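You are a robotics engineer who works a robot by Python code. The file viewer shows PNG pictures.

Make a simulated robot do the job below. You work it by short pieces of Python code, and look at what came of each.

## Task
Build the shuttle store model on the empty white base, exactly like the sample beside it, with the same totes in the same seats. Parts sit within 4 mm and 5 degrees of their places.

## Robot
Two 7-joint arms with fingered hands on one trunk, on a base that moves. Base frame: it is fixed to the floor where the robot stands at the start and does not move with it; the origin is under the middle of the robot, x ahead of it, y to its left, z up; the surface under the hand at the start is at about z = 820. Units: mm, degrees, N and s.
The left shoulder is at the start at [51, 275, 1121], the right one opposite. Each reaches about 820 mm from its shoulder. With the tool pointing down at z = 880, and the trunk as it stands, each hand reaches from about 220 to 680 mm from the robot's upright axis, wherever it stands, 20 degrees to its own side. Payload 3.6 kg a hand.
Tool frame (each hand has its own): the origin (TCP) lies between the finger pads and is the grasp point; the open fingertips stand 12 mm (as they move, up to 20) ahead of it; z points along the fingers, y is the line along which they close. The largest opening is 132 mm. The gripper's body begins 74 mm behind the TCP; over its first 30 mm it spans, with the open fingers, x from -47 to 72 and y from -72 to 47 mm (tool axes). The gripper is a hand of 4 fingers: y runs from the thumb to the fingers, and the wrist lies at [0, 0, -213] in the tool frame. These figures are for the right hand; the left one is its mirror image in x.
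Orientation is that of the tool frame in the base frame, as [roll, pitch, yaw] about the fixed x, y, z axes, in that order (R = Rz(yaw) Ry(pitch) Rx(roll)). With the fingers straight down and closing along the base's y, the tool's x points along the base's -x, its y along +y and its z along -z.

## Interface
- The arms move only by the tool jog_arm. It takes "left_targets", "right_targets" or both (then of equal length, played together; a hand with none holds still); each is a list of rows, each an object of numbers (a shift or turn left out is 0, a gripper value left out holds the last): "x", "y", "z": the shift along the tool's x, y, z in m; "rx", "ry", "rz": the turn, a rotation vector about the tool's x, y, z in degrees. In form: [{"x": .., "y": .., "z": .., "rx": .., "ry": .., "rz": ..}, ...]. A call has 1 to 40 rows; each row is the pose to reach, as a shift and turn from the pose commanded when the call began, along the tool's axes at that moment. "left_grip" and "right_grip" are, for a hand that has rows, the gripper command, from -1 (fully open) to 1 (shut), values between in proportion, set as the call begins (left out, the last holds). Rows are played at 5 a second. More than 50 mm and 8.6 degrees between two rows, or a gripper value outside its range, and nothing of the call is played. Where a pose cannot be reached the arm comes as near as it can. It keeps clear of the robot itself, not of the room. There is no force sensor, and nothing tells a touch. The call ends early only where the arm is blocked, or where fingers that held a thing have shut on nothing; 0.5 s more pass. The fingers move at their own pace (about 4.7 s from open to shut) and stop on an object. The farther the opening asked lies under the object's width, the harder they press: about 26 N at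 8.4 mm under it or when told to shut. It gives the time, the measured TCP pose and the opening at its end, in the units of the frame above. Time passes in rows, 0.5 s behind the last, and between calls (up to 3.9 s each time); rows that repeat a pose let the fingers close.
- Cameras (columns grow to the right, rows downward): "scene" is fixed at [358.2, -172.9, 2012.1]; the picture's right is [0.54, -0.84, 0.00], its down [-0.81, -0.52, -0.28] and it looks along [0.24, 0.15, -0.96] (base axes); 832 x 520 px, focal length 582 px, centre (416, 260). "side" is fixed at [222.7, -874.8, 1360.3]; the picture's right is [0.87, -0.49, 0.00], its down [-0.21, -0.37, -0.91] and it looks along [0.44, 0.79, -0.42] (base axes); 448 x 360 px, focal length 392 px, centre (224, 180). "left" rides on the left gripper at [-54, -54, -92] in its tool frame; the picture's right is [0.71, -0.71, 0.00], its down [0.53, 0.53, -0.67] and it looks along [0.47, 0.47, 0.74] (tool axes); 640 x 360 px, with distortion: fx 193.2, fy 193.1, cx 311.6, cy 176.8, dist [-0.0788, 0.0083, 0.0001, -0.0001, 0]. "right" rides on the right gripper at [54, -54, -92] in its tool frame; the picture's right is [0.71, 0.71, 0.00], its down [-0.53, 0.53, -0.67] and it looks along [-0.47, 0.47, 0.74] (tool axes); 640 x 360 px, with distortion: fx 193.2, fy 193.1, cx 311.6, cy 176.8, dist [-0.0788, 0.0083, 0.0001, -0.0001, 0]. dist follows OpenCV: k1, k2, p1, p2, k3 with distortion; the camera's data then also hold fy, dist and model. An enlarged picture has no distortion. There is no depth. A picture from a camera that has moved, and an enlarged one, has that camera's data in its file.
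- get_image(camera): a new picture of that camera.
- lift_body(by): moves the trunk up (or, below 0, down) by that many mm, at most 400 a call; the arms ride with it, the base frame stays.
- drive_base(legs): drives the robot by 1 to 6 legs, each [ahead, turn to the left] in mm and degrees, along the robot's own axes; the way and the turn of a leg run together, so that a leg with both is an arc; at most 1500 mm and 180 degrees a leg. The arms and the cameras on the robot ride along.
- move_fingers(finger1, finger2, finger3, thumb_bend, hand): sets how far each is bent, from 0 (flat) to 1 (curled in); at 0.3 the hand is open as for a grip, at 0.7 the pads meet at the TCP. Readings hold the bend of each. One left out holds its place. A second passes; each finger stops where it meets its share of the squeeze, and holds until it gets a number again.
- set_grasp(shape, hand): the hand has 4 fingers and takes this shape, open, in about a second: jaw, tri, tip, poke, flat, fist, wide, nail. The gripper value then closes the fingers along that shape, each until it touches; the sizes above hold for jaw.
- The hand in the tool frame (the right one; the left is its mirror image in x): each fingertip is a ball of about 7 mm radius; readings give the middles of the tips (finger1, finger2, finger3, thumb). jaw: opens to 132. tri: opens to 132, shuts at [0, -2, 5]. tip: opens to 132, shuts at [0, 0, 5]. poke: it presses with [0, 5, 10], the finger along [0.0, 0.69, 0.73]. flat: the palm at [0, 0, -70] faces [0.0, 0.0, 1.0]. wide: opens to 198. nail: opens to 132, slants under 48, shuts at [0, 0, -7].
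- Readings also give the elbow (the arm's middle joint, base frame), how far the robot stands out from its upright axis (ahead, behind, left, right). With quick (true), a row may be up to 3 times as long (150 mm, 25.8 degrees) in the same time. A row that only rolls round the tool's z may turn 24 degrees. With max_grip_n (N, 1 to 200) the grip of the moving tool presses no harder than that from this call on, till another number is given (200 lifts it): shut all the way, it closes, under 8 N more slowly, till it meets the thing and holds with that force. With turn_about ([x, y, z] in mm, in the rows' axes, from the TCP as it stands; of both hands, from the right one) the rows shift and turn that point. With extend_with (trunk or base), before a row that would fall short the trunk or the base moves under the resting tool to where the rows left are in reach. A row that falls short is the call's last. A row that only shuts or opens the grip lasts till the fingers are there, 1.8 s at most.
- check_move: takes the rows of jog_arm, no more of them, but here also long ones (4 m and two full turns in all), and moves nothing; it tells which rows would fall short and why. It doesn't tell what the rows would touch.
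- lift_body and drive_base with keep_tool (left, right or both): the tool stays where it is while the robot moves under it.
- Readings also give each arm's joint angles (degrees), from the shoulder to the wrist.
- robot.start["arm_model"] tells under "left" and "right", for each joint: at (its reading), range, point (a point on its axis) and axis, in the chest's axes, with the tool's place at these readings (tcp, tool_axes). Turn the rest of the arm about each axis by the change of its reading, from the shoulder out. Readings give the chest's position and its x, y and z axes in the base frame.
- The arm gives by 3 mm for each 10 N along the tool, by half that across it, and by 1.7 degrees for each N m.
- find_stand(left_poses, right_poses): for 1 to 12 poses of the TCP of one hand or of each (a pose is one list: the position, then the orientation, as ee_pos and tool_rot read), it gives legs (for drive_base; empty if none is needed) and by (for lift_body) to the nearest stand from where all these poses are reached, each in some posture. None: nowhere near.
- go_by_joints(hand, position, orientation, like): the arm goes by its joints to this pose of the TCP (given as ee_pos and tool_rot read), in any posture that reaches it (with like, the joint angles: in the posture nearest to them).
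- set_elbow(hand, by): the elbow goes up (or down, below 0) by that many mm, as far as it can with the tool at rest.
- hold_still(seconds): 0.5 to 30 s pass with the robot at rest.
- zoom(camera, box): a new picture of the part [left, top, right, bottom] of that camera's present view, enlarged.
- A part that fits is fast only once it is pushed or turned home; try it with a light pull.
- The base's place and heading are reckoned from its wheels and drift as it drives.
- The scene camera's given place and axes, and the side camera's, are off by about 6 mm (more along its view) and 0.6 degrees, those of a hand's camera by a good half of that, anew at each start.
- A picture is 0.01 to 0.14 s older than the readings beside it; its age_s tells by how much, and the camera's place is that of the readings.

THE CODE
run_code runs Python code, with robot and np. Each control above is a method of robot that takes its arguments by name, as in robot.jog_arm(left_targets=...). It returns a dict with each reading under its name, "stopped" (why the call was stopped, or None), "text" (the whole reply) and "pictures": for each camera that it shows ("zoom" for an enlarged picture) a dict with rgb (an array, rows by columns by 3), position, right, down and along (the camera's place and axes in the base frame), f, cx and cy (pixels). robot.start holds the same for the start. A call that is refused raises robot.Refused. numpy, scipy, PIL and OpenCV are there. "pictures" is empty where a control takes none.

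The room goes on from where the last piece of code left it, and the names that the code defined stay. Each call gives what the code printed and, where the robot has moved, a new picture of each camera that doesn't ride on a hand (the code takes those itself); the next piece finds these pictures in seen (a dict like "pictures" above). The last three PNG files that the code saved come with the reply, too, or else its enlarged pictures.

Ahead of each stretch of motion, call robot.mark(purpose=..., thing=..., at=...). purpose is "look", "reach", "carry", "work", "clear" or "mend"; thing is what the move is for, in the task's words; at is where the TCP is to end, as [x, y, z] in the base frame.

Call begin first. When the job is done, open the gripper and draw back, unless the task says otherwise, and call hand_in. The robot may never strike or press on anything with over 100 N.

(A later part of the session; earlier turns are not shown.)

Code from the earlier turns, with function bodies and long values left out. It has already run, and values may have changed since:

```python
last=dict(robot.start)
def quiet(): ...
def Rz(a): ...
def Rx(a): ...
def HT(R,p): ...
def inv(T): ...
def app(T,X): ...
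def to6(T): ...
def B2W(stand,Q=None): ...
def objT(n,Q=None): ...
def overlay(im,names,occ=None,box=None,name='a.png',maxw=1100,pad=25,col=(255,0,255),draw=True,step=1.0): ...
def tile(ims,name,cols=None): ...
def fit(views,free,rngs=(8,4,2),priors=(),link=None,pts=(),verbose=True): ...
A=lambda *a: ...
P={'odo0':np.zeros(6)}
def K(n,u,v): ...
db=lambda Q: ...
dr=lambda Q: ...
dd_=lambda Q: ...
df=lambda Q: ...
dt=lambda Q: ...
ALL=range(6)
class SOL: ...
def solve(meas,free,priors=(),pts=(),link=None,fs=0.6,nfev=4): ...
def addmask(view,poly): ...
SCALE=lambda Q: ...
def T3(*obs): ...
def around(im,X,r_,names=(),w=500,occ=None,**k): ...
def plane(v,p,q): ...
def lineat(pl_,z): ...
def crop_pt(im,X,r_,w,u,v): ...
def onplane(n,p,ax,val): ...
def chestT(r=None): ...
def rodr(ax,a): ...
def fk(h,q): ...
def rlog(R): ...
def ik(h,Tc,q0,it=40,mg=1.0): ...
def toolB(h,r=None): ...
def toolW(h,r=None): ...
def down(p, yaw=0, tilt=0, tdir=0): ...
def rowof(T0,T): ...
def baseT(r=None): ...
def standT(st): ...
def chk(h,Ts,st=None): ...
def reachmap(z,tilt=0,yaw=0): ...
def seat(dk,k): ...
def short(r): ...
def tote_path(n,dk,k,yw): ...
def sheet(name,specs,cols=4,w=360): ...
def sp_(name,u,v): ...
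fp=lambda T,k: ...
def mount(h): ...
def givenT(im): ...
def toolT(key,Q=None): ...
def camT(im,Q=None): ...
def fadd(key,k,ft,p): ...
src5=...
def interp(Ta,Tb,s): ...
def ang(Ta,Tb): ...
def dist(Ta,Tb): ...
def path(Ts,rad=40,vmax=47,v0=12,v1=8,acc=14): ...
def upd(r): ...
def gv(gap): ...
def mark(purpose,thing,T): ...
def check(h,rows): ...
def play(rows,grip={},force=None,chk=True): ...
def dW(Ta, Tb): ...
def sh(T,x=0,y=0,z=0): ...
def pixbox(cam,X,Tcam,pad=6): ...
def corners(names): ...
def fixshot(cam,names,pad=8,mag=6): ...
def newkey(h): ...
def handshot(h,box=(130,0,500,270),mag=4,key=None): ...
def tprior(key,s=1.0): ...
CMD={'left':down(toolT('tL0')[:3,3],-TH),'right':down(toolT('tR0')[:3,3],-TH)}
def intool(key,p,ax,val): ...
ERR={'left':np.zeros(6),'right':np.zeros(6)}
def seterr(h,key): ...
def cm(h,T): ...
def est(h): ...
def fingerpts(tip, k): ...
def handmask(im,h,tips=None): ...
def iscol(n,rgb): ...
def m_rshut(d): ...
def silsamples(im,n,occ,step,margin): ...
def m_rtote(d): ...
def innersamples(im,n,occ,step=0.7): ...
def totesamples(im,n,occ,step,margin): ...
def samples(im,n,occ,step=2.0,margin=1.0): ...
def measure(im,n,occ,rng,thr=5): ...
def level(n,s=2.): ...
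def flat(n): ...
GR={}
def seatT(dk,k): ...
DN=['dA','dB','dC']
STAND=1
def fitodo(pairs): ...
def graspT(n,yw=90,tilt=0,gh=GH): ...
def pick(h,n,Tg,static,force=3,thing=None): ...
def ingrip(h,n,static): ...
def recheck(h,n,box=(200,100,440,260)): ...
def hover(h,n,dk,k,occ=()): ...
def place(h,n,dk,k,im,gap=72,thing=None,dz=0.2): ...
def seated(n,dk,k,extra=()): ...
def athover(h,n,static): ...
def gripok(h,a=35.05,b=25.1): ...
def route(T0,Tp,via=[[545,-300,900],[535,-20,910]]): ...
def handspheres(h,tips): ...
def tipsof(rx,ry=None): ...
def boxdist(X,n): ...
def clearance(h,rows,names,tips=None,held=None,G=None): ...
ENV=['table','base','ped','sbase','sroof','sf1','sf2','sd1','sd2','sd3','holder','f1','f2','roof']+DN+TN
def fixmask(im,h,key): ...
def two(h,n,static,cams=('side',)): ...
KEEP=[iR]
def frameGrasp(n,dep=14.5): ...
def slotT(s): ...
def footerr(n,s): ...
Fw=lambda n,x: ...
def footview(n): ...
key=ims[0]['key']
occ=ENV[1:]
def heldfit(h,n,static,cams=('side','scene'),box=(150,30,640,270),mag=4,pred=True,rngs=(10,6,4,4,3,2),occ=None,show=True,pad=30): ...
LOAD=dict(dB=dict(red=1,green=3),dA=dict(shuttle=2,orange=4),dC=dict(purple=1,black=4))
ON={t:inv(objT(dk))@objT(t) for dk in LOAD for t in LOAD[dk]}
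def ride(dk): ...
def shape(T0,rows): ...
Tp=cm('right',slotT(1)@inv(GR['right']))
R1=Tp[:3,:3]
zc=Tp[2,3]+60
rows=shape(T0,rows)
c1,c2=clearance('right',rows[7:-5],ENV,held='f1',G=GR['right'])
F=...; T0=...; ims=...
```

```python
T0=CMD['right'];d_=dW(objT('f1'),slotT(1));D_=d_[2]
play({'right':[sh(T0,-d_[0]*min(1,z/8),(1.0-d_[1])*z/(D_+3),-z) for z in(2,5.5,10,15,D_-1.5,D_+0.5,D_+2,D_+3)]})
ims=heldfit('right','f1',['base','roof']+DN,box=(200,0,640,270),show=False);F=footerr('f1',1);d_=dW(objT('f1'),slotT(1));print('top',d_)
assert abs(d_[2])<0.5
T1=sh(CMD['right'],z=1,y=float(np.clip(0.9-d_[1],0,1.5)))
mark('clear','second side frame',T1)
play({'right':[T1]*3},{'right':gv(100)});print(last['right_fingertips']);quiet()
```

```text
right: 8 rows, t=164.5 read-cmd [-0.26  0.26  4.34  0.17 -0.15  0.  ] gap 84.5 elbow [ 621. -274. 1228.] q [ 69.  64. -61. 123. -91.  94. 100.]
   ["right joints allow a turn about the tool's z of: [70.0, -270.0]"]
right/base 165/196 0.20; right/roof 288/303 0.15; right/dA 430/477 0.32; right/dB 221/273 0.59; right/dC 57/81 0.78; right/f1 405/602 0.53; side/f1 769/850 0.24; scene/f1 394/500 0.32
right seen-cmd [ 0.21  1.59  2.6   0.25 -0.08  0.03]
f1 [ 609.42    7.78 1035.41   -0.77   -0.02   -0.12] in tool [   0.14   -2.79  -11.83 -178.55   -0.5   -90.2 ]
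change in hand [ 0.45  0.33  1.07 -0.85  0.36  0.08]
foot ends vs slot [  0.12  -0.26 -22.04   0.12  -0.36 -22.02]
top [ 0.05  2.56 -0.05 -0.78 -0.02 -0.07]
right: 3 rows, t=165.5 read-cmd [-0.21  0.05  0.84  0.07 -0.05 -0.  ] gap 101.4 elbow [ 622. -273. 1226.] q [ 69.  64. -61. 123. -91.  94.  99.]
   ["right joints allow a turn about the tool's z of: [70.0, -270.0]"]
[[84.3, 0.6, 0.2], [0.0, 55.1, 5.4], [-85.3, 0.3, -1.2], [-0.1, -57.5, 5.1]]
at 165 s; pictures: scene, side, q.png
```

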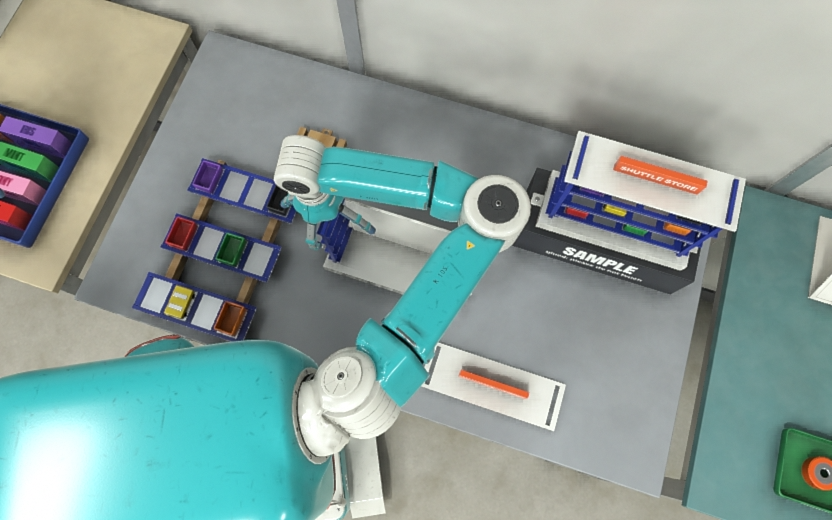

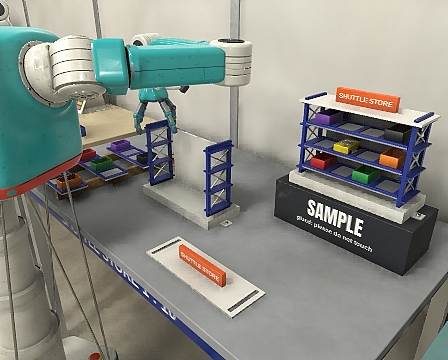

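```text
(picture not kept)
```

```python
BX,BY,BZ=P['base'][:3]
def dpose(x,y,zb,yaw=315): return down([x,y,zb+9],yaw)
stn=to6(B2W(1)@baseT())
for lf in(80,110):
    st=(stn[0],stn[1],stn[5],lf);print(lf)
    pre=[down([580,110,1060+lf-60],200),down([524,240,950],315)]
    for dk,lv in(('dB',16),('dA',71),('dC',126)):
        x,y,z=P[dk][:3];zl=BZ+lv
        Ts=pre+[dpose(x,y,z+50),dpose(x,y,z),dpose(x,y,z+30),dpose(512,190,zl+3),dpose(512,BY,zl+3),dpose(586,BY,zl),dpose(586,BY,zl+36),dpose(483,BY,zl+36),dpose(483,BY,zl),dpose(510,BY,zl),dpose(490,0,zl+40),dpose(450,240,z+50)]
        print('  ',dk,short(chk('right',Ts,st)))
    for yw in(135,225,270,315):
        Ts=pre+[dpose(512,BY,BZ+126),down([490,-260,960],(yw+315)/2),down([433,-379,920],yw),down([433,-379,848],yw),down([450,-379,950],yw),down([500,-300,1090],yw),down([609,BY,1090],yw),down([609,BY,1055],yw)]
        print('   roof',yw,short(chk('right',Ts,st)))
```

```text
80
   dB row 2, 3, 4, 5, 6, 7, 8, 9, 10, 11, 12, 13, 14 (row 2: joint 6, 7 at its end; short by 39.0 mm and 51.0 degrees; another
   dA row 2, 3, 4, 5, 6, 7, 8, 9, 10, 11, 12, 13, 14 (row 2: joint 6, 7 at its end; short by 39.0 mm and 51.0 degrees; another
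   dC row 2, 3, 4, 5, 6, 7, 8, 9, 10, 11, 12, 13, 14 (row 2: joint 6, 7 at its end; short by 39.0 mm and 51.0 degrees; another
   roof 135 row 2, 3, 4, 8, 9 (row 2: joint 6, 7 at its end; short by 39.0 mm and 51.0 degrees; another posture of the arm reaches t
   roof 225 row 2, 3, 4, 5, 8, 9 (row 2: joint 6, 7 at its end; short by 39.0 mm and 51.0 degrees; another posture of the arm reache
   roof 270 row 2, 3, 4, 5, 6, 7, 8, 9, 10 (row 2: joint 6, 7 at its end; short by 39.0 mm and 51.0 degrees; another posture of the 
   roof 315 row 2, 3, 4, 5, 6, 7, 8, 9, 10 (row 2: joint 6, 7 at its end; short by 39.0 mm and 51.0 degrees; another posture of the 
110
   dB row 2, 3, 4, 5, 6, 7, 8, 10, 11, 12, 13, 14 (row 2: joint 6, 7 at its end; short by 33.0 mm and 40.0 degrees; another po
   dA row 2, 3, 4, 5, 6, 7, 8, 9, 10, 11, 12, 13, 14 (row 2: joint 6, 7 at its end; short by 33.0 mm and 40.0 degrees; another
   dC row 2, 3, 4, 5, 6, 7, 8, 9, 10, 11, 12, 13, 14 (row 2: joint 6, 7 at its end; short by 33.0 mm and 40.0 degrees; another
   roof 135 row 2, 3, 4, 8, 9 (row 2: joint 6, 7 at its end; short by 33.0 mm and 40.0 degrees; another posture of the arm reaches t
   roof 225 row 2, 3, 4, 5, 8 (row 2: joint 6, 7 at its end; short by 33.0 mm and 40.0 degrees; another posture of the arm reaches t
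   roof 270 row 2, 3, 4, 5, 6, 7, 8, 9, 10 (row 2: joint 6, 7 at its end; short by 33.0 mm and 40.0 degrees; another posture of the 
   roof 315 row 2, 3, 4, 5, 6, 7, 8, 9, 10 (row 2: joint 6, 7 at its end; short by 33.0 mm and 40.0 degrees; another posture of the
at 166 s; pictures: scene, side
```

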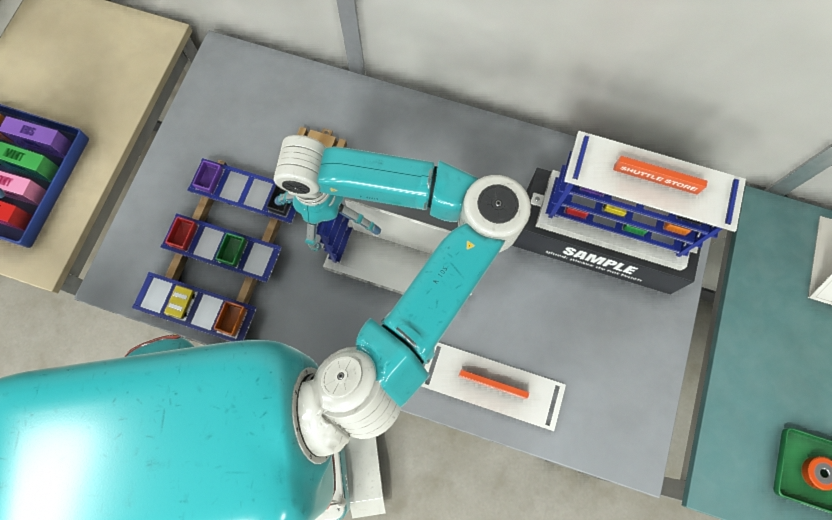

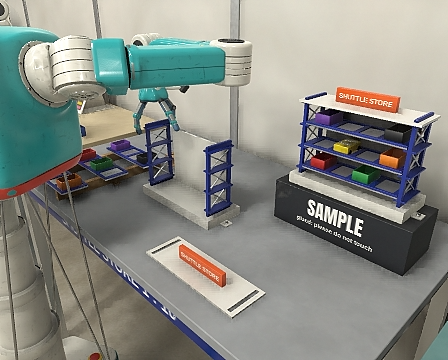

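```python
src10=r'''
def rowsof(T0,Ts):
    out=[];pv=np.zeros(3)
    for T in Ts:
        r=rowof(T0,T);v=np.array([r['rx'],r['ry'],r['rz']]);n=np.linalg.norm(v)
        if n>1e-6:
            v2=v*(1-360/n)
            if np.linalg.norm(v2-pv)<np.linalg.norm(v-pv):v=v2
        pv=v;r.update(rx=float(v[0]),ry=float(v[1]),rz=float(v[2]));out.append(r)
    return out
def chk(h,Ts,st=None):
    M=inv(B2W(STAND)) if st is None else baseT()@inv(standT(st))
    return robot.check_move(**{h+'_targets':rowsof(toolB(h),[M@T for T in Ts])})
def check(h,rows): return robot.check_move(**{h+'_targets':rowsof(CMD[h],rows)})['text'].split('\n')[0]
'''
s5=src5[src5.index('def play'):src5.index('def dW')].replace("[rowof(CMD[h],T) for T in v]","rowsof(CMD[h],v)").replace("'chest ')","'chest ','left joints','right joints')")
open('kit.py','a').write(src10+s5);exec(src10+s5)
for lf in(80,110):
    st=(stn[0],stn[1],stn[5],lf);print(lf)
    pre=[down([580,110,1060+lf-60],200),down([524,240,950],315)]
    for dk,lv in(('dB',16),('dA',71),('dC',126)):
        x,y,z=P[dk][:3];zl=BZ+lv
        Ts=pre+[dpose(x,y,z+50),dpose(x,y,z),dpose(x,y,z+30),dpose(512,190,zl+3),dpose(512,BY,zl+3),dpose(586,BY,zl),dpose(586,BY,zl+36),dpose(483,BY,zl+36),dpose(483,BY,zl),dpose(510,BY,zl),dpose(490,0,zl+40),dpose(450,240,z+50)]
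        print('  ',dk,short(chk('right',Ts,st)))
    for yw in(135,225,270,315):
        Ts=pre+[dpose(512,BY,BZ+126),down([490,-260,960],(yw+315)/2),down([433,-379,920],yw),down([433,-379,848],yw),down([450,-379,950],yw),down([500,-300,1090],yw),down([609,BY,1090],yw),down([609,BY,1055],yw)]
        print('   roof',yw,short(chk('right',Ts,st)))
```

```text
80
   dB ok
   dA row 10 (row 10: joint 4 at its end; short by 32.0 mm and 0.0 degrees; another posture of the arm reaches the last pose
   dC row 7, 10, 11, 12, 13 (row 7: joint 4, 6 at its end; short by 22.0 mm and 0.0 degrees; another posture of the arm reache
   roof 135 row 3, 4, 8 (row 3: joint 4, 6 at its end; short by 12.0 mm and 0.0 degrees; another posture of the arm reaches the last
   roof 225 row 3, 4, 5, 8 (row 3: joint 4, 6 at its end; short by 12.0 mm and 0.0 degrees; another posture of the arm reaches the l
   roof 270 row 3, 4, 5, 6, 8 (row 3: joint 4, 6 at its end; short by 12.0 mm and 0.0 degrees; another posture of the arm reaches th
   roof 315 row 3, 4, 5, 6, 7, 8, 9 (row 3: joint 4, 6 at its end; short by 12.0 mm and 0.0 degrees; another posture of the arm reac
110
   dB ok
   dA ok
   dC row 10, 11 (row 10: joint 3, 4 at its end; short by 36.0 mm and 1.0 degrees; another posture of the arm reaches the last
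   roof 135 row 8, 9 (row 8: joint 2, 4, 5 at its end; short by 53.0 mm and 0.0 degrees; another posture of the arm reaches the last
   roof 225 row 5, 8, 9 (row 5: joint 5 at its end; short by 10.0 mm and 3.0 degrees; another posture of the arm reaches the last po
   roof 270 row 5, 8, 9 (row 5: joint 5 at its end; short by 9.0 mm and 1.0 degrees; another posture of the arm reaches the last pos
   roof 315 row 4, 5, 8, 9 (row 4: joint 3, 4 at its end; short by 103.0 mm and 0.0 degrees; another posture of the arm reaches the
at 166 s; pictures: scene, side
```

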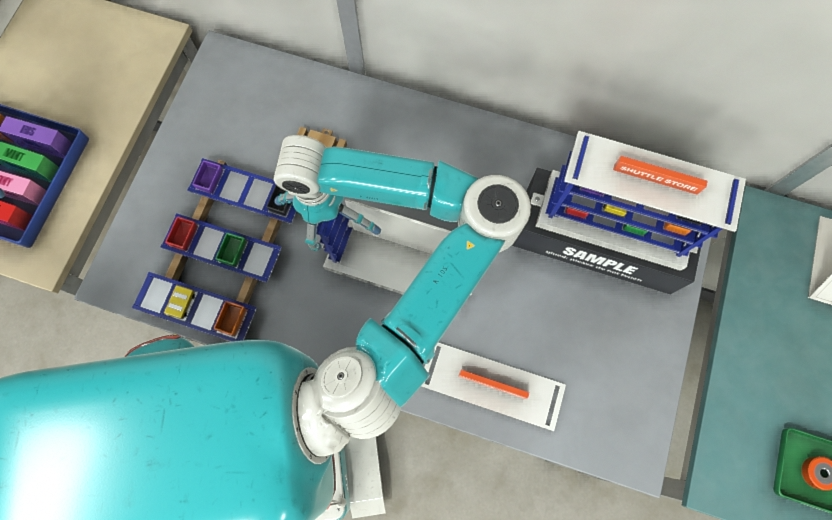

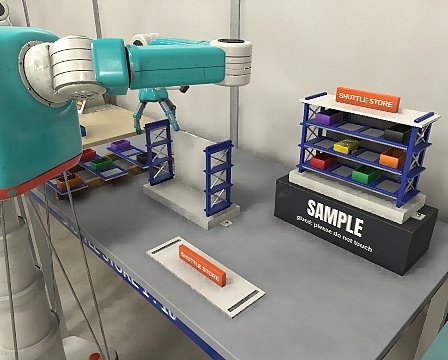

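```python
for bk,lf in((0,175),(100,110),(140,110)):
    st=(stn[0]-bk*np.cos(np.radians(stn[5])),stn[1]-bk*np.sin(np.radians(stn[5])),stn[5],lf);print(bk,lf);zl=BZ+126
    pre=[down([586,0,1060+lf-60],200),dpose(586,BY,zl+68),dpose(483,BY,zl+36),dpose(483,BY,zl),dpose(510,BY,zl)]
    for yw in(135,225):
        Ts=pre+[down([485,-260,960],(yw+315)/2),down([433,-379,920],yw),down([433,-379,848],yw),down([470,-390,930],yw),down([560,-420,1090],yw),down([609,-300,1090],yw),down([609,BY,1090],yw),down([609,BY,1055],yw)]
        print('   roof',yw,short(chk('right',Ts,st)))
```

```text
0 175
   roof 135 ok
   roof 225 ok
100 110
   roof 135 ok
   roof 225 ok
140 110
   roof 135 ok
   roof 225 ok
at 166 s; pictures: scene, side
```

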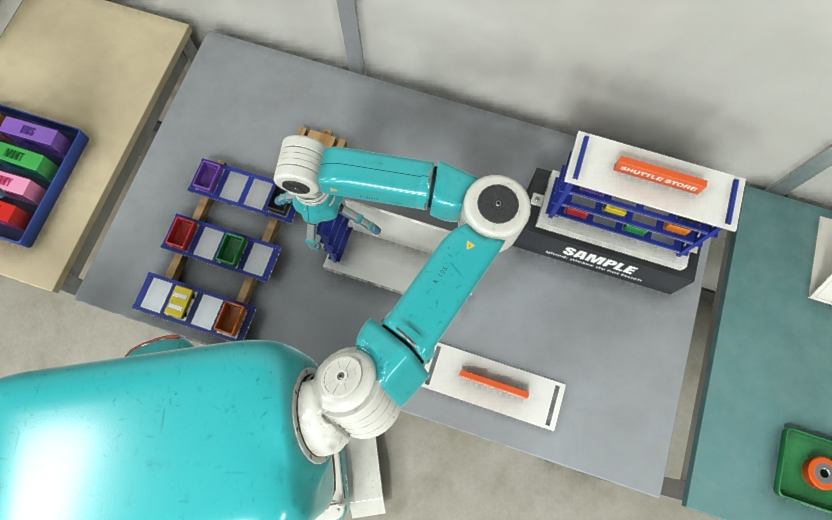

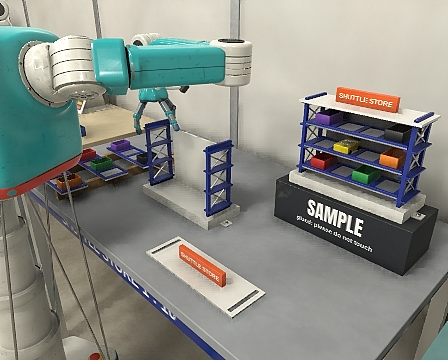

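```python
mark('clear','second side frame',sh(CMD['right'],z=110))
r=upd(robot.lift_body(by=110));assert not r['stopped']
for h_ in CMD:CMD[h_]=sh(CMD[h_],z=110)
print(dW(toolW('right'),CMD['right']),r['chest position'],r['chest axes'],r['trunk travel left (down, up)'],r['right_joint angles'])
r=upd(robot.set_grasp(shape='jaw',hand='right'))
def frames(occ=None,extra=()):
    a=fixshot('side',['f1','f2']);b_=fixshot('scene',['f1','f2']);occ=ENV[1:] if occ is None else occ;V=[a,b_]+list(extra)
    for n,s_ in(('f1',1),('f2',-1)):
        best=None;foot=app(slotT(s_),[0,0,-200])
        for ro in np.arange(-1.4,1.5,0.2):
            P[n]=np.r_[foot+Rx(ro)@[0,0,200],ro,0,0];n_=sum(m['w'].sum() for x in V for m in[measure(x,n,occ,1.5)] if m)
            if best is None or n_>best[0]:best=(n_,P[n].copy())
        P[n]=best[1];fit([(x,[n],occ) for x in V],{n:ALL},(4,3,2,2),[lambda Q,n=n,foot=foot:(app(objT(n,Q),[0,0,-200])-foot)[:2]/0.2])
        print(n,'vs nominal',dW(objT(n),slotT(s_)))
    return a,b_
frames()
def deckGrasp(dk,dy=0,hz=9): return down(app(objT(dk),[0,dy,hz]),315+P[dk][5])
for k in DN:P[k][2]=850.65
Tg=deckGrasp('dB',3,8.2);T0=CMD['right'];ERR['right']=A(0,1.2,0,0.2,0.1,0)
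Tc=cm('right',Tg)
rows=path([T0,down([575,110,1100],190),down(Tc[:3,3]+[0,0,120],295),sh(Tc,z=50),sh(Tc,z=36)],[60,50,20])
OPEN=tipsof(73)
c_=clearance('right',rows,ENV,tips=OPEN);print(len(rows));assert min(c_.values())>3
mark('reach','bottom deck',Tg)
play({'right':rows},{'right':-1},force=30)
iR=handshot('right',(0,0,640,280),3)
fit([(iR,['base']+DN,ENV[1:])],{iR['key']:ALL},(12,8,5,3,2),[tprior(iR['key'])]);seterr('right',iR['key']);KEEP.append(iR)
overlay(iR,['base','f1']+DN,occ=ENV,name='a.png',box=[0,0,9999,9999],maxw=1300)
```

```text
[-0.17  0.65 -0.26  0.07  0.15  0.09] [147.9, 94.8, 1330.3] [[0.7655, 0.6434, -0.0023], [-0.6434, 0.7655, 0.0], [0.0018, 0.0015, 1.0]] [-608.0, 68.0] [63.3, 61.2, -54.3, 122.3, -92.6, 99.5, 98.9]
side/f1 837/940 0.24; scene/f1 631/778 0.26
f1 vs nominal [ 0.27 -0.22 -0.01  0.05  0.06  0.01]
side/f2 784/930 0.19; scene/f2 6/615 1.26
f2 vs nominal [ 0.21 -4.01 -0.04  1.15  0.04  0.11]
hand clear {'dB': 26.4, 'green': 16.9, 'red': 19.2}
36
right: 36 rows, t=176.3 read-cmd [ 0.01  0.02  1.75 -0.01  0.17 -0.29] gap 131.9 elbow [ 567.  -24. 1218.] q [  68.   11.  -89.   72. -108.   70. -120.]
right/base 243/277 0.14; right/dA 80/182 0.39; right/dB 326/516 0.44; right/dC 339/483 0.27
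right seen-cmd [-0.13 -0.32  1.04 -0.05  0.15 -0.23]
a.png origin 0 0 scale 0.600
at 176 s; pictures: scene, side, a.png
```

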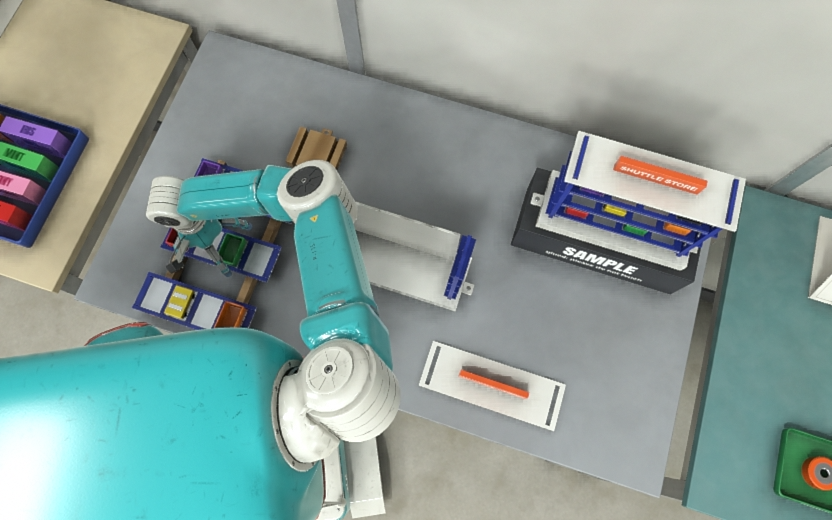

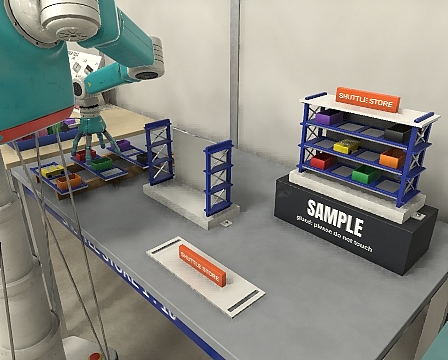

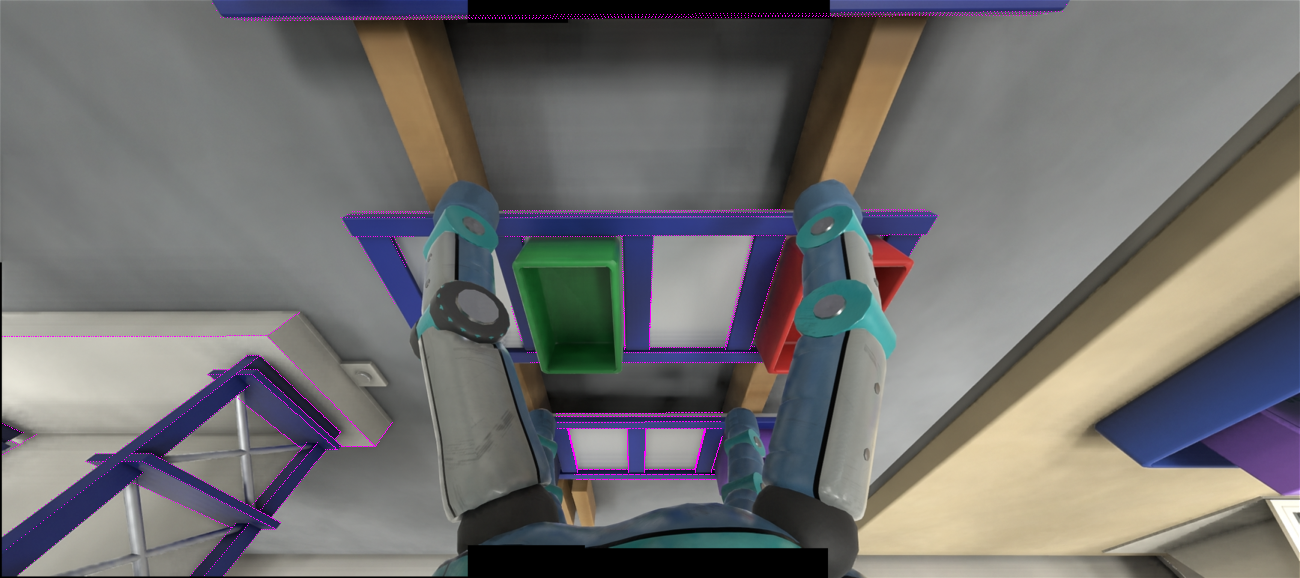

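```python
Tg=deckGrasp('dB',3,6.2);Tc=cm('right',Tg)
clearance('right',[sh(Tg,z=36),Tg],ENV)
play({'right':path([CMD['right'],Tc],v0=8,v1=6)})
play({'right':[Tc]},{'right':1},force=8);print(last['right_fingertips'],last['right_bend'])
ims=heldfit('right','dB',['base','dC','f1'],pred=False,box=(0,0,640,270),mag=3)
```

```text
hand clear {'table': 22.9, 'dA': 37.1, 'dB': 2.2, 'dC': 36.3, 'green': 5.5, 'red': 12.5}
right: 5 rows, t=177.6 read-cmd [ 0.27  2.22  2.09  0.23 -0.14 -0.12] gap 131.9 elbow [ 545.  -19. 1198.] q [  65.    7.  -91.   65. -110.   66. -123.]
right: 1 rows, t=179.0 read-cmd [ 0.05  2.17  2.39  0.16 -0.07 -0.12] gap 114.6 elbow [ 545.  -19. 1198.] q [  65.    7.  -91.   65. -110.   66. -123.]
[[63.2, -0.5, 4.7], [-0.2, 63.2, 6.2], [-61.8, 0.1, 5.7], [0.2, -64.0, 6.1]] [0.36, 0.36, 0.37, 0.35]
right/base 211/234 0.32; right/dC 128/211 0.22; right/f1 166/228 0.39; right/dB 297/488 0.41; side/dB 454/511 0.22; scene/dB 379/555 0.26
right seen-cmd [-0.04  0.85  2.07  0.26 -0.   -0.01]
dB [524.89 239.74 850.68   0.07  -0.09  -0.21] in tool [ -3.15  -2.91   7.17 179.76  -0.05 135.38]
at 179 s; pictures: scene, side, a.png
```

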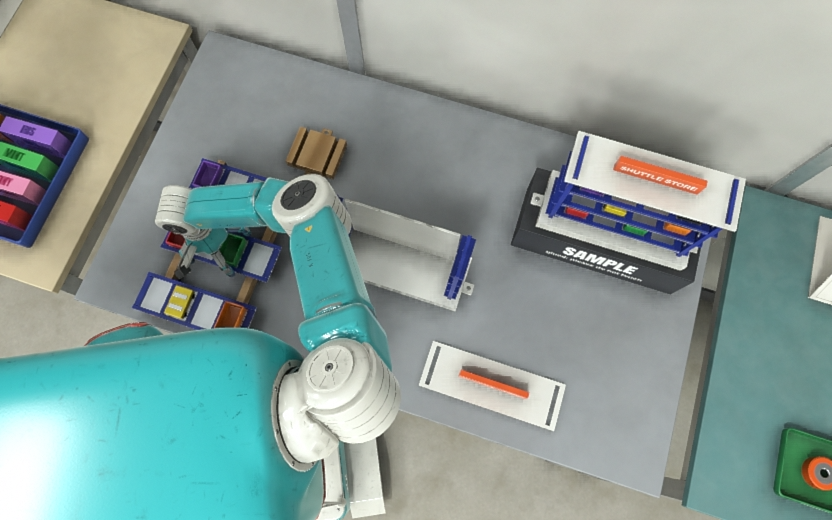

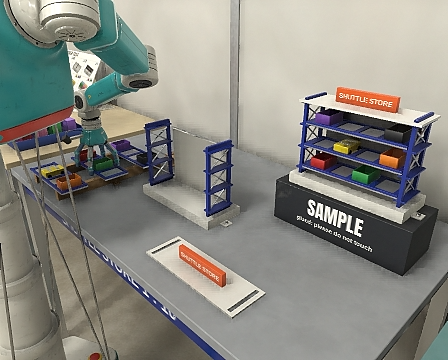

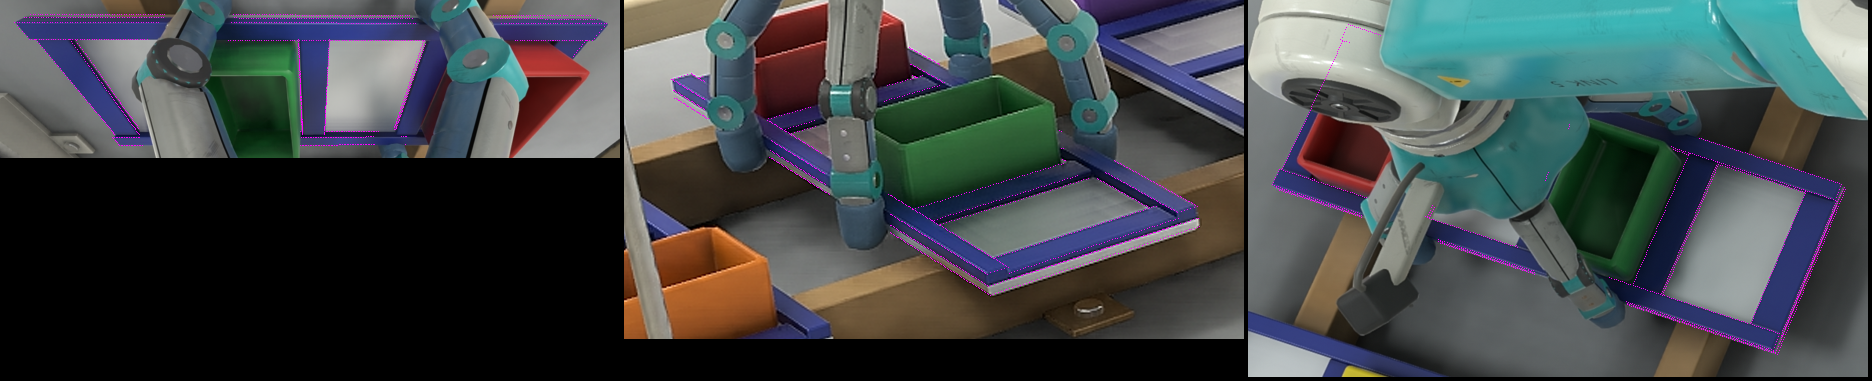

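```python
def levelT(lv,x=0,y=0,dz=0,yaw=0): return objT('base')@HT(Rz(yaw),[x,y,lv+0.65+dz])
mark('carry','bottom deck',levelT(16,-23)@inv(GR['right']))
T0=CMD['right']
play({'right':[sh(T0,z=z) for z in(1,2.5,4.5,7,9,10.5)]});print(last['right_fingertips'],last['right_bend'])
ims=heldfit('right','dB',['base','dC','f1'],box=(0,0,640,270),mag=3,show=False);quiet()
```

```text
right: 6 rows, t=180.5 read-cmd [ 0.91  0.62  1.79  0.16 -0.21 -0.22] gap 113.3 elbow [ 555.  -20. 1201.] q [  66.    8.  -90.   67. -109.   67. -122.]
[[61.9, -0.6, 4.3], [-0.2, 63.2, 6.2], [-61.8, 0.1, 5.7], [0.2, -64.0, 6.1]] [0.36, 0.36, 0.37, 0.35]
right/base 209/239 0.29; right/dC 207/313 0.24; right/f1 211/289 0.44; right/dB 277/517 0.63; side/dB 468/515 0.24; scene/dB 393/556 0.35
right seen-cmd [ 0.73  0.16  1.43  0.24 -0.05 -0.07]
dB [525.64 239.07 860.48   0.26  -0.21  -0.26] in tool [ -3.12  -2.92   7.23 179.97   0.02 135.36]
change in hand [-0.03  0.02 -0.06  0.21 -0.07  0.02]
at 181 s; pictures: scene, side, q.png
```

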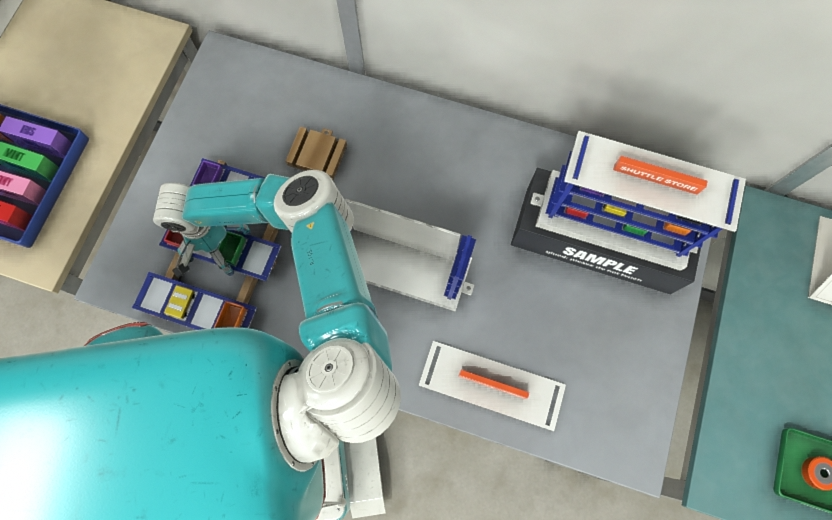

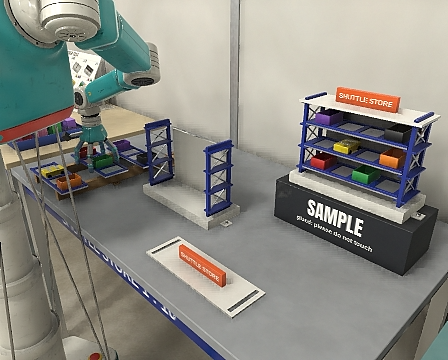

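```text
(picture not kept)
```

```python
def dcmd(lv,x=0,y=0,dz=0,yaw=0): return cm('right',levelT(lv,x,y,dz,yaw)@inv(GR['right']))
def others(dk): return [e for e in ENV if e not in LOAD[dk]]
T0=CMD['right']
rows=path([T0,dcmd(16,-108,300,12),dcmd(16,-108,0,10),dcmd(16,-85,0,6)],[30,22],vmax=32,v0=6,v1=5)
c1,c2=clearance('right',rows,others('dB'),held='dB',G=GR['right']);assert min(c1.values())>2 and min(c2.values())>3
play({'right':rows});print(last['right_fingertips'])
ims=heldfit('right','dB',['base','f1','f2'],box=(0,0,640,330),mag=3,show=False)
print('deck vs level',dW(objT('dB'),levelT(16)))
overlay(ims[0],['base','f1','f2','dB'],occ=ENV,name='a.png',box=[0,0,9999,9999],maxw=1200)
```

```text
hand clear {'table': 33.0, 'base': 15.0, 'f1': 15.1, 'dA': 23.8, 'orange': 27.8, 'shuttle': 36.0}
load clear {'table': 38.9, 'base': 20.7, 'f1': 6.5, 'f2': 6.3, 'dA': 33.8}
right: 21 rows, t=185.2 read-cmd [-0.24  1.05  0.99 -0.07 -0.07 -0.13] gap 113.3 elbow [ 584. -325. 1272.] q [  54.   68. -106.  125. -135.   55. -113.]
[[61.5, 0.4, 5.8], [0.0, 61.7, 5.6], [-61.8, 0.1, 5.7], [0.2, -64.0, 6.1]]
right/base 16/18 0.60; right/f1 137/171 0.32; right/f2 258/310 0.48; right/dB 318/484 0.51; side/dB 463/544 0.34; scene/dB 108/641 0.33
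right seen-cmd [ 0.11  0.18 -0.38 -0.17 -0.07 -0.02]
dB [ 522.85 -119.4   867.27   -0.51    0.42   -0.12] in tool [ -2.3   -3.24   6.28 179.86  -0.43 135.49]
change in hand [-0.81  0.35  0.95 -0.1   0.45 -0.13]
deck vs level [-86.42   0.38   5.16  -0.51   0.42  -0.08]
a.png origin 0 0 scale 0.549
at 185 s; pictures: scene, side, a.png
```

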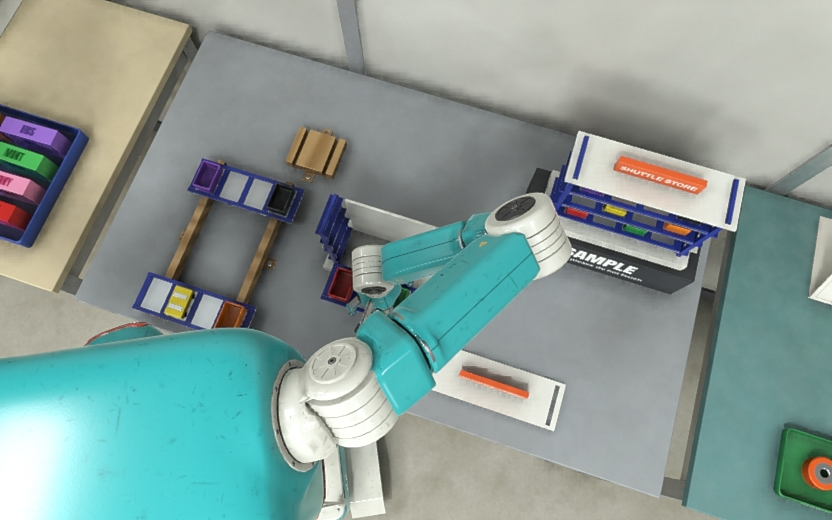

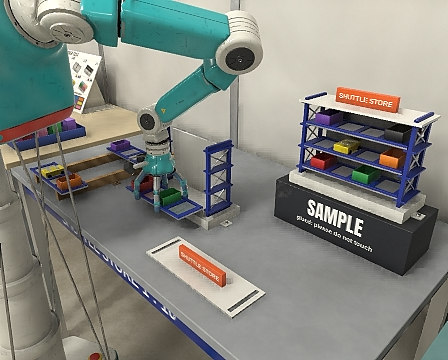

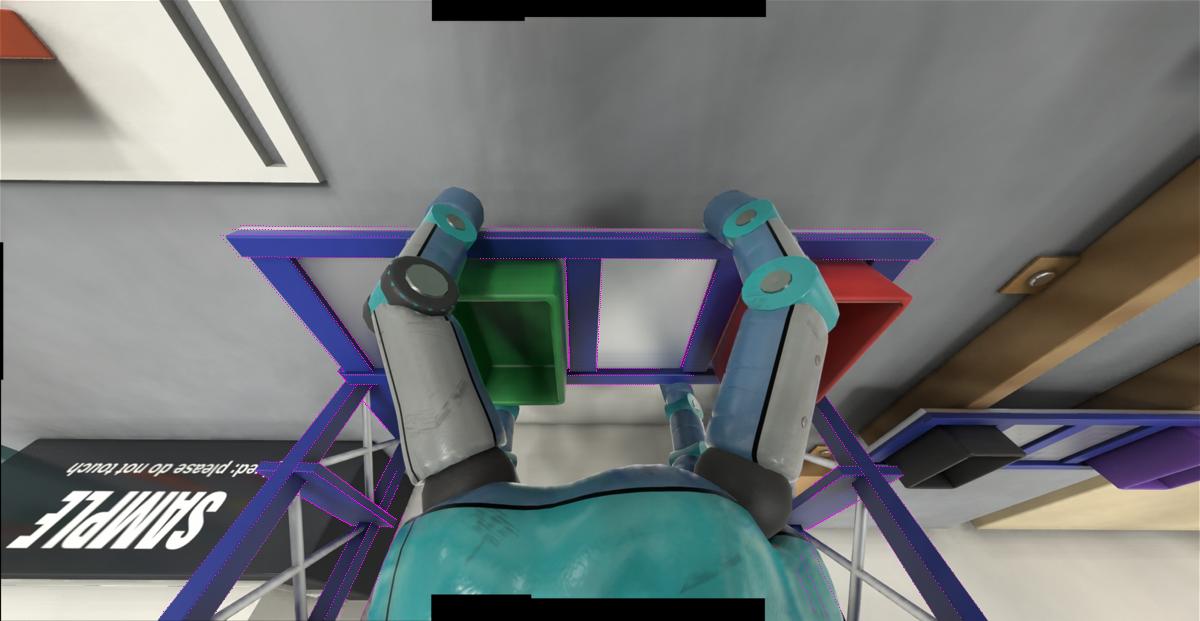

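```python
def gaps(dk):
    out=[]
    for n,s_ in(('f1',1),('f2',-1)):
        c=app(inv(objT(n))@objT(dk),[[40,120*s_,-0.65],[40,120*s_,7.8],[-40,120*s_,-0.65],[-40,120*s_,7.8]]);out.append(-s_*c[:,1]-4)
        print(n,'back corner x %.1f'%c[0,0],'side gaps back',out[-1][:2],'front',out[-1][2:],'over ledge',((c[[0,2],2]+174.1+20)%55-20))
    return out
key=ims[0]['key'];occ=ENV[1:]
fit([(ims[0],['base','f1','f2','roof','dC','ped'],occ)]+[(x,['dB'],occ) for x in ims],{'dB':ALL,key:ALL},(5,4,3,3,2),[tprior(key)]);seterr('right',key);ride('dB')
GR['right']=inv(toolT(key))@objT('dB');print(to6(GR['right']),'deck vs level',dW(objT('dB'),levelT(16)));gaps('dB')
d_=dW(objT('dB'),levelT(16));assert abs(d_[1]-0.38)<0.6
mark('work','bottom deck',levelT(16,-23)@inv(GR['right']))
play({'right':[dcmd(16,x,-0.35,5) for x in(-85,-83,-80,-77,-75)]})
ims=heldfit('right','dB',['base','f1','f2','roof','dC'],box=(0,0,640,330),mag=3,show=False);print('deck vs level',dW(objT('dB'),levelT(16)));gaps('dB')
def cornerview(dk): sheet('a.png',[(ims[1],app(objT(dk),[35,120,4]),25),(ims[1],app(objT(dk),[35,-120,4]),25),(ims[2],app(objT(dk),[35,120,4]),25),(ims[0],app(objT(dk),[35,-120,4]),25)],4,300)
cornerview('dB')
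```

```text
right/base 16/18 0.70; right/f1 88/173 0.88; right/f2 238/312 0.46; right/roof 149/162 0.15; right/dC 465/545 0.34; right/ped 112/197 0.64; right/dB 289/483 0.70; side/dB 475/542 0.39; scene/dB 128/642 0.22
right seen-cmd [ 0.24  0.75 -0.24 -0.21 -0.05 -0.24]
[ -2.79  -3.4    6.68 179.85  -0.27 135.42] deck vs level [-86.07   0.49   4.91  -0.57   0.28  -0.24]
f1 back corner x -45.7 side gaps back [0.68 0.59] front [0.33 0.24] over ledge [3.58 3.89]
f2 back corner x -46.6 side gaps back [2.   2.25] front [2.5  2.75] over ledge [5.87 6.2 ]
right: 5 rows, t=186.7 read-cmd [ 0.15  0.57 -0.14 -0.08 -0.06 -0.07] gap 113.2 elbow [ 586. -328. 1280.] q [  54.   68. -106.  124. -134.   53. -115.]
right/base 21/21 0.54; right/f1 123/192 0.72; right/f2 247/324 0.45; right/roof 106/108 0.16; right/dC 451/510 0.34; right/dB 278/487 0.59; side/dB 474/540 0.38; scene/dB 150/646 0.22
right seen-cmd [ 0.81  1.03  0.13 -0.19 -0.06  0.03]
dB [ 535.04 -119.78  867.46   -0.05    0.09    0.21] in tool [ -2.9   -3.27   6.7  179.77  -0.36 135.45]
change in hand [ 0.17  0.02 -0.02 -0.07  0.1  -0.03]
deck vs level [-74.24   0.     5.35  -0.05   0.09   0.25]
f1 back corner x -34.8 side gaps back [0.81 0.79] front [1.14 1.13] over ledge [5.26 5.31]
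f2 back corner x -33.8 side gaps back [1.83 2.  ] front [1.64 1.81] over ledge [5.36 5.43]
at 187 s; pictures: scene, side, a.png
```

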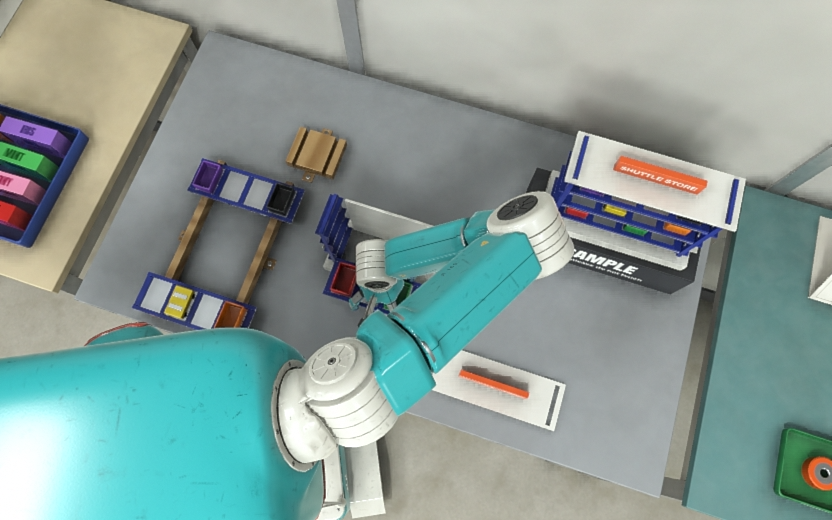

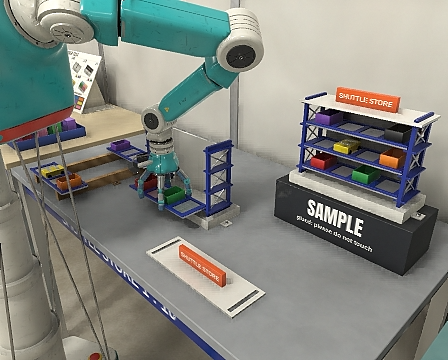

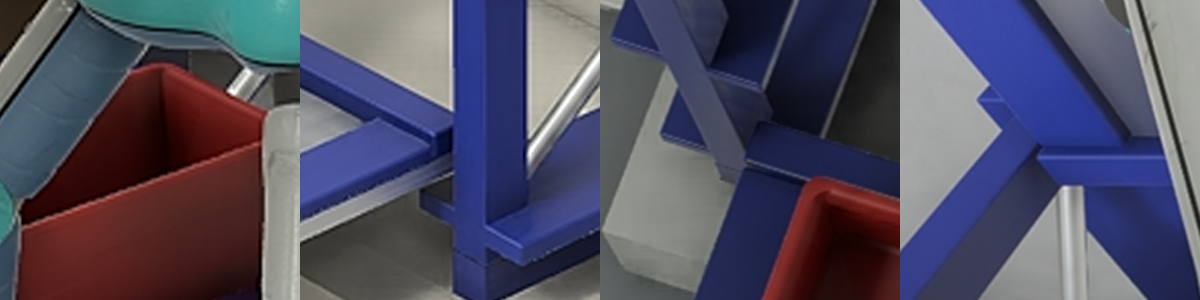

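```python
rows=path([CMD['right'],dcmd(16,-21,-0.3,4),dcmd(16,-21,-0.3,-0.6)],4,vmax=16,v0=6,v1=2.5)
c_=clearance('right',[levelT(16,-21)@inv(GR['right'])]*2,others('dB'),tips=tipsof(70))
play({'right':rows})
ims=heldfit('right','dB',['base','f1','f2','dC'],box=(0,0,640,330),mag=3,show=False);print('deck vs level',dW(objT('dB'),levelT(16)))
frames(extra=[ims[0]]);gaps('dB')
overlay(ims[0],['base','f1','f2','dB'],occ=ENV,name='a.png',box=[0,0,9999,9999],maxw=1200)
```

```text
hand clear {'table': 35.3, 'base': 5.5, 'dB': -8.4}
right: 9 rows, t=189.0 read-cmd [ 0.19  0.79  2.01 -0.13  0.03  0.18] gap 113.2 elbow [ 596. -322. 1291.] q [  58.   68. -106.  114. -124.   48. -126.]
right/base 163/172 0.23; right/f1 160/274 0.69; right/f2 56/334 1.07; right/dC 215/289 0.28; right/dB 263/486 0.68; side/dB 428/502 0.39; scene/dB 192/557 0.26
right seen-cmd [ 0.77  1.56  0.77 -0.24 -0.06  0.31]
dB [ 588.33 -119.6   862.56   -0.05   -0.12    0.23] in tool [ -3.    -3.25   6.28 179.78  -0.25 135.45]
change in hand [ 0.08 -0.07  0.41  0.   -0.12  0.  ]
deck vs level [-20.94   0.18   0.46  -0.05  -0.12   0.27]
side/f1 430/779 0.33; scene/f1 575/705 0.29; right/f1 175/273 0.61
f1 vs nominal [ 0.04 -0.64  0.1   0.18 -0.01  0.06]
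side/f2 786/907 0.24; scene/f2 17/787 0.79; right/f2 207/329 0.60
f2 vs nominal [ 0.08  1.57 -0.02 -0.44  0.   -0.02]
f1 back corner x 18.4 side gaps back [0.58 0.54] front [0.87 0.84] over ledge [0.45 0.29]
f2 back corner x 19.5 side gaps back [1.11 1.05] front [0.71 0.65] over ledge [0.79 0.62]
a.png origin 0 0 scale 0.549
at 189 s; pictures: scene, side, a.png
```

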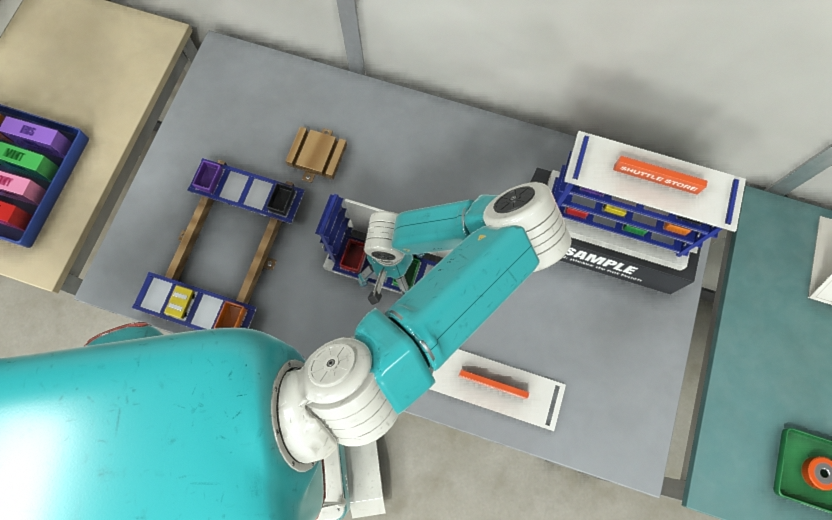

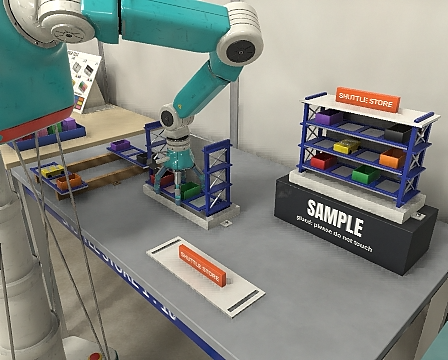

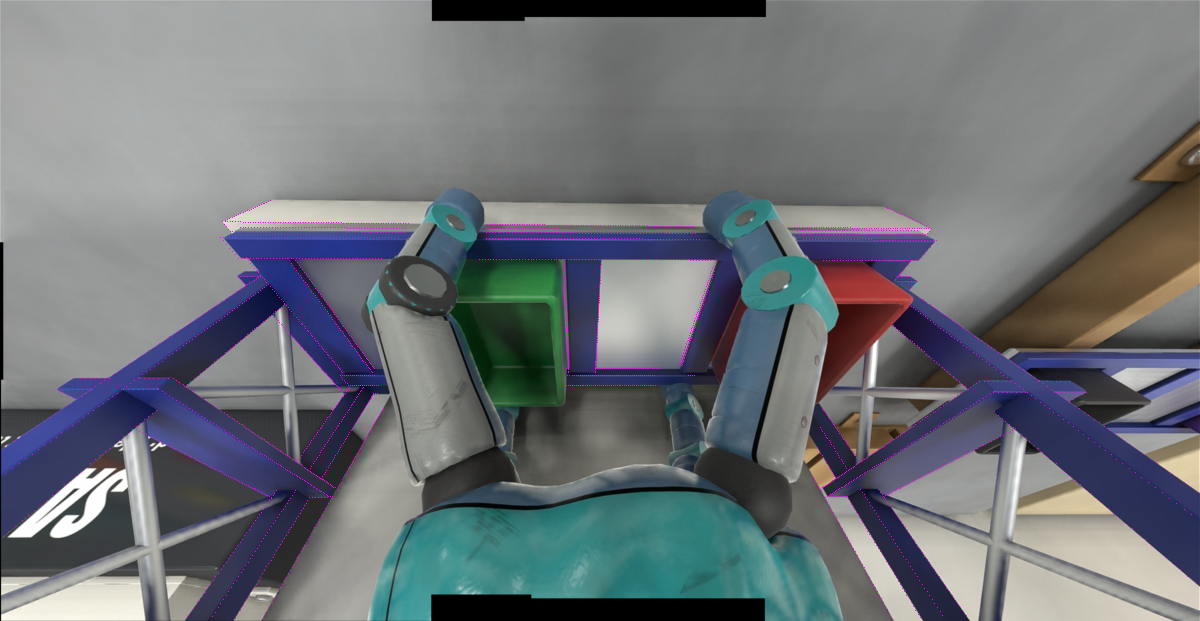

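```python
def pushrows(lv,xd,y0,ext,R_=70):
    T0=CMD['right'];zt=BZ+lv+7.5;off=40+R_*0.7071+ext
    Ta=cm('right',down([BX+xd-off-6,BY+y0,zt],315));Tb=cm('right',down([BX-off,BY+y0,zt],315))
    a=path([T0,sh(T0,z=40),sh(Ta,z=40),Ta],[10,10],vmax=35,v0=12,v1=8)
    return a,path([Ta,Tb],vmax=8,v0=6,v1=3),Tb
mark('clear','bottom deck',sh(CMD['right'],z=40))
play({'right':[CMD['right']]},{'right':gv(126)});print(last['right_fingertips'])
tp=np.array(last['right_fingertips']);assert np.abs(tp[:,:2]).max(1).min()>67
ERR['right']=A(0.3,0.9,0.2,-0.2,-0.05,0)
ra,rb,Tb=pushrows(16,-21,0,7.5)
c_=clearance('right',ra,ENV);assert min(c_.values())>0.5
mark('work','bottom deck',Tb)
play({'right':ra+rb});print(last['right_fingertips'])
def deckcheck(dk,lv,static=('base','roof')):
    im=handshot('right',(0,0,640,330),3);key=im['key'];occ=ENV[1:]
    fit([(im,list(static),occ)],{key:ALL},(10,6,4,3,2),[tprior(key,0.8)],verbose=False)
    V=[fixmask(fixshot(c_,[dk],12),'right',key) for c_ in('side','scene')];best=None
    for x in np.arange(-22,3,1.):
        P[dk]=to6(levelT(lv,x));ride(dk);n_=sum(m['w'].sum() for v in V for m in[measure(v,dk,occ,1.5)] if m)
        if best is None or n_>best[0]:best=(n_,P[dk].copy())
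    P[dk]=best[1];ride(dk)
    fit([(v,[dk],occ) for v in V],{dk:ALL},(5,4,3,2),[level(dk,0.3)],verbose=False);ride(dk)
    fit([(im,list(static),occ)]+[(v,[dk],occ) for v in V+[im]],{dk:ALL,key:ALL},(4,3,2),[level(dk,0.3),tprior(key)]);ride(dk);seterr('right',key)
    print('deck vs level',dW(objT(dk),levelT(lv)),'tool x',toolT(key)[0,3]-BX);frames();gaps(dk)
    tile([overlay(v,[dk],occ=occ,name=None,maxw=600,pad=60) for v in V],'a.png');return [im]+V
ims=deckcheck('dB',16,('base','roof','dC'))
```

```text
right: 1 rows, t=190.2 read-cmd [-0.17  0.57  1.61 -0.13  0.03  0.18] gap 127.9 elbow [ 593. -320. 1287.] q [  58.   68. -106.  114. -124.   48. -126.]
[[70.2, 0.4, 5.4], [0.1, 70.1, 6.5], [-69.5, -0.5, 4.8], [-0.2, -69.8, 6.7]]
hand clear {'table': 33.9, 'base': 6.6, 'dB': 1.6, 'green': 5.9, 'red': 10.7}
right: 16 rows, t=193.7 read-cmd [-0.75 -0.15  0.94  0.08 -0.33  0.15] gap 127.0 elbow [ 584. -331. 1267.] q [  52.   68. -106.  126. -139.   54. -111.]
[[70.2, 0.4, 5.4], [0.1, 70.1, 6.5], [-69.6, 0.3, 5.7], [-0.2, -69.8, 6.7]]
right/base 89/107 0.40; right/roof 175/187 0.13; right/dC 485/566 0.37; side/dB 391/437 0.35; scene/dB 188/642 0.41; right/dB 163/253 0.35
right seen-cmd [ 0.54  0.71  0.28 -0.01 -0.25  0.13]
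deck vs level [-0.32  0.66  0.35  0.07 -0.06  0.12] tool x -96.75723759980247
side/f1 254/807 0.58; scene/f1 559/680 0.32
f1 vs nominal [ 0.17 -3.57  0.13  0.98  0.04 -0.01]
side/f2 795/903 0.18; scene/f2 45/793 0.71
f2 vs nominal [ 0.3   1.15 -0.05 -0.33  0.07  0.11]
f1 back corner x 39.4 side gaps back [-0.35 -0.49] front [-0.16 -0.3 ] over ledge [0.57 0.44]
f2 back corner x 39.9 side gaps back [1.51 1.45] front [1.5  1.44] over ledge [0.47 0.29]
at 194 s; pictures: scene, side, a.png
```

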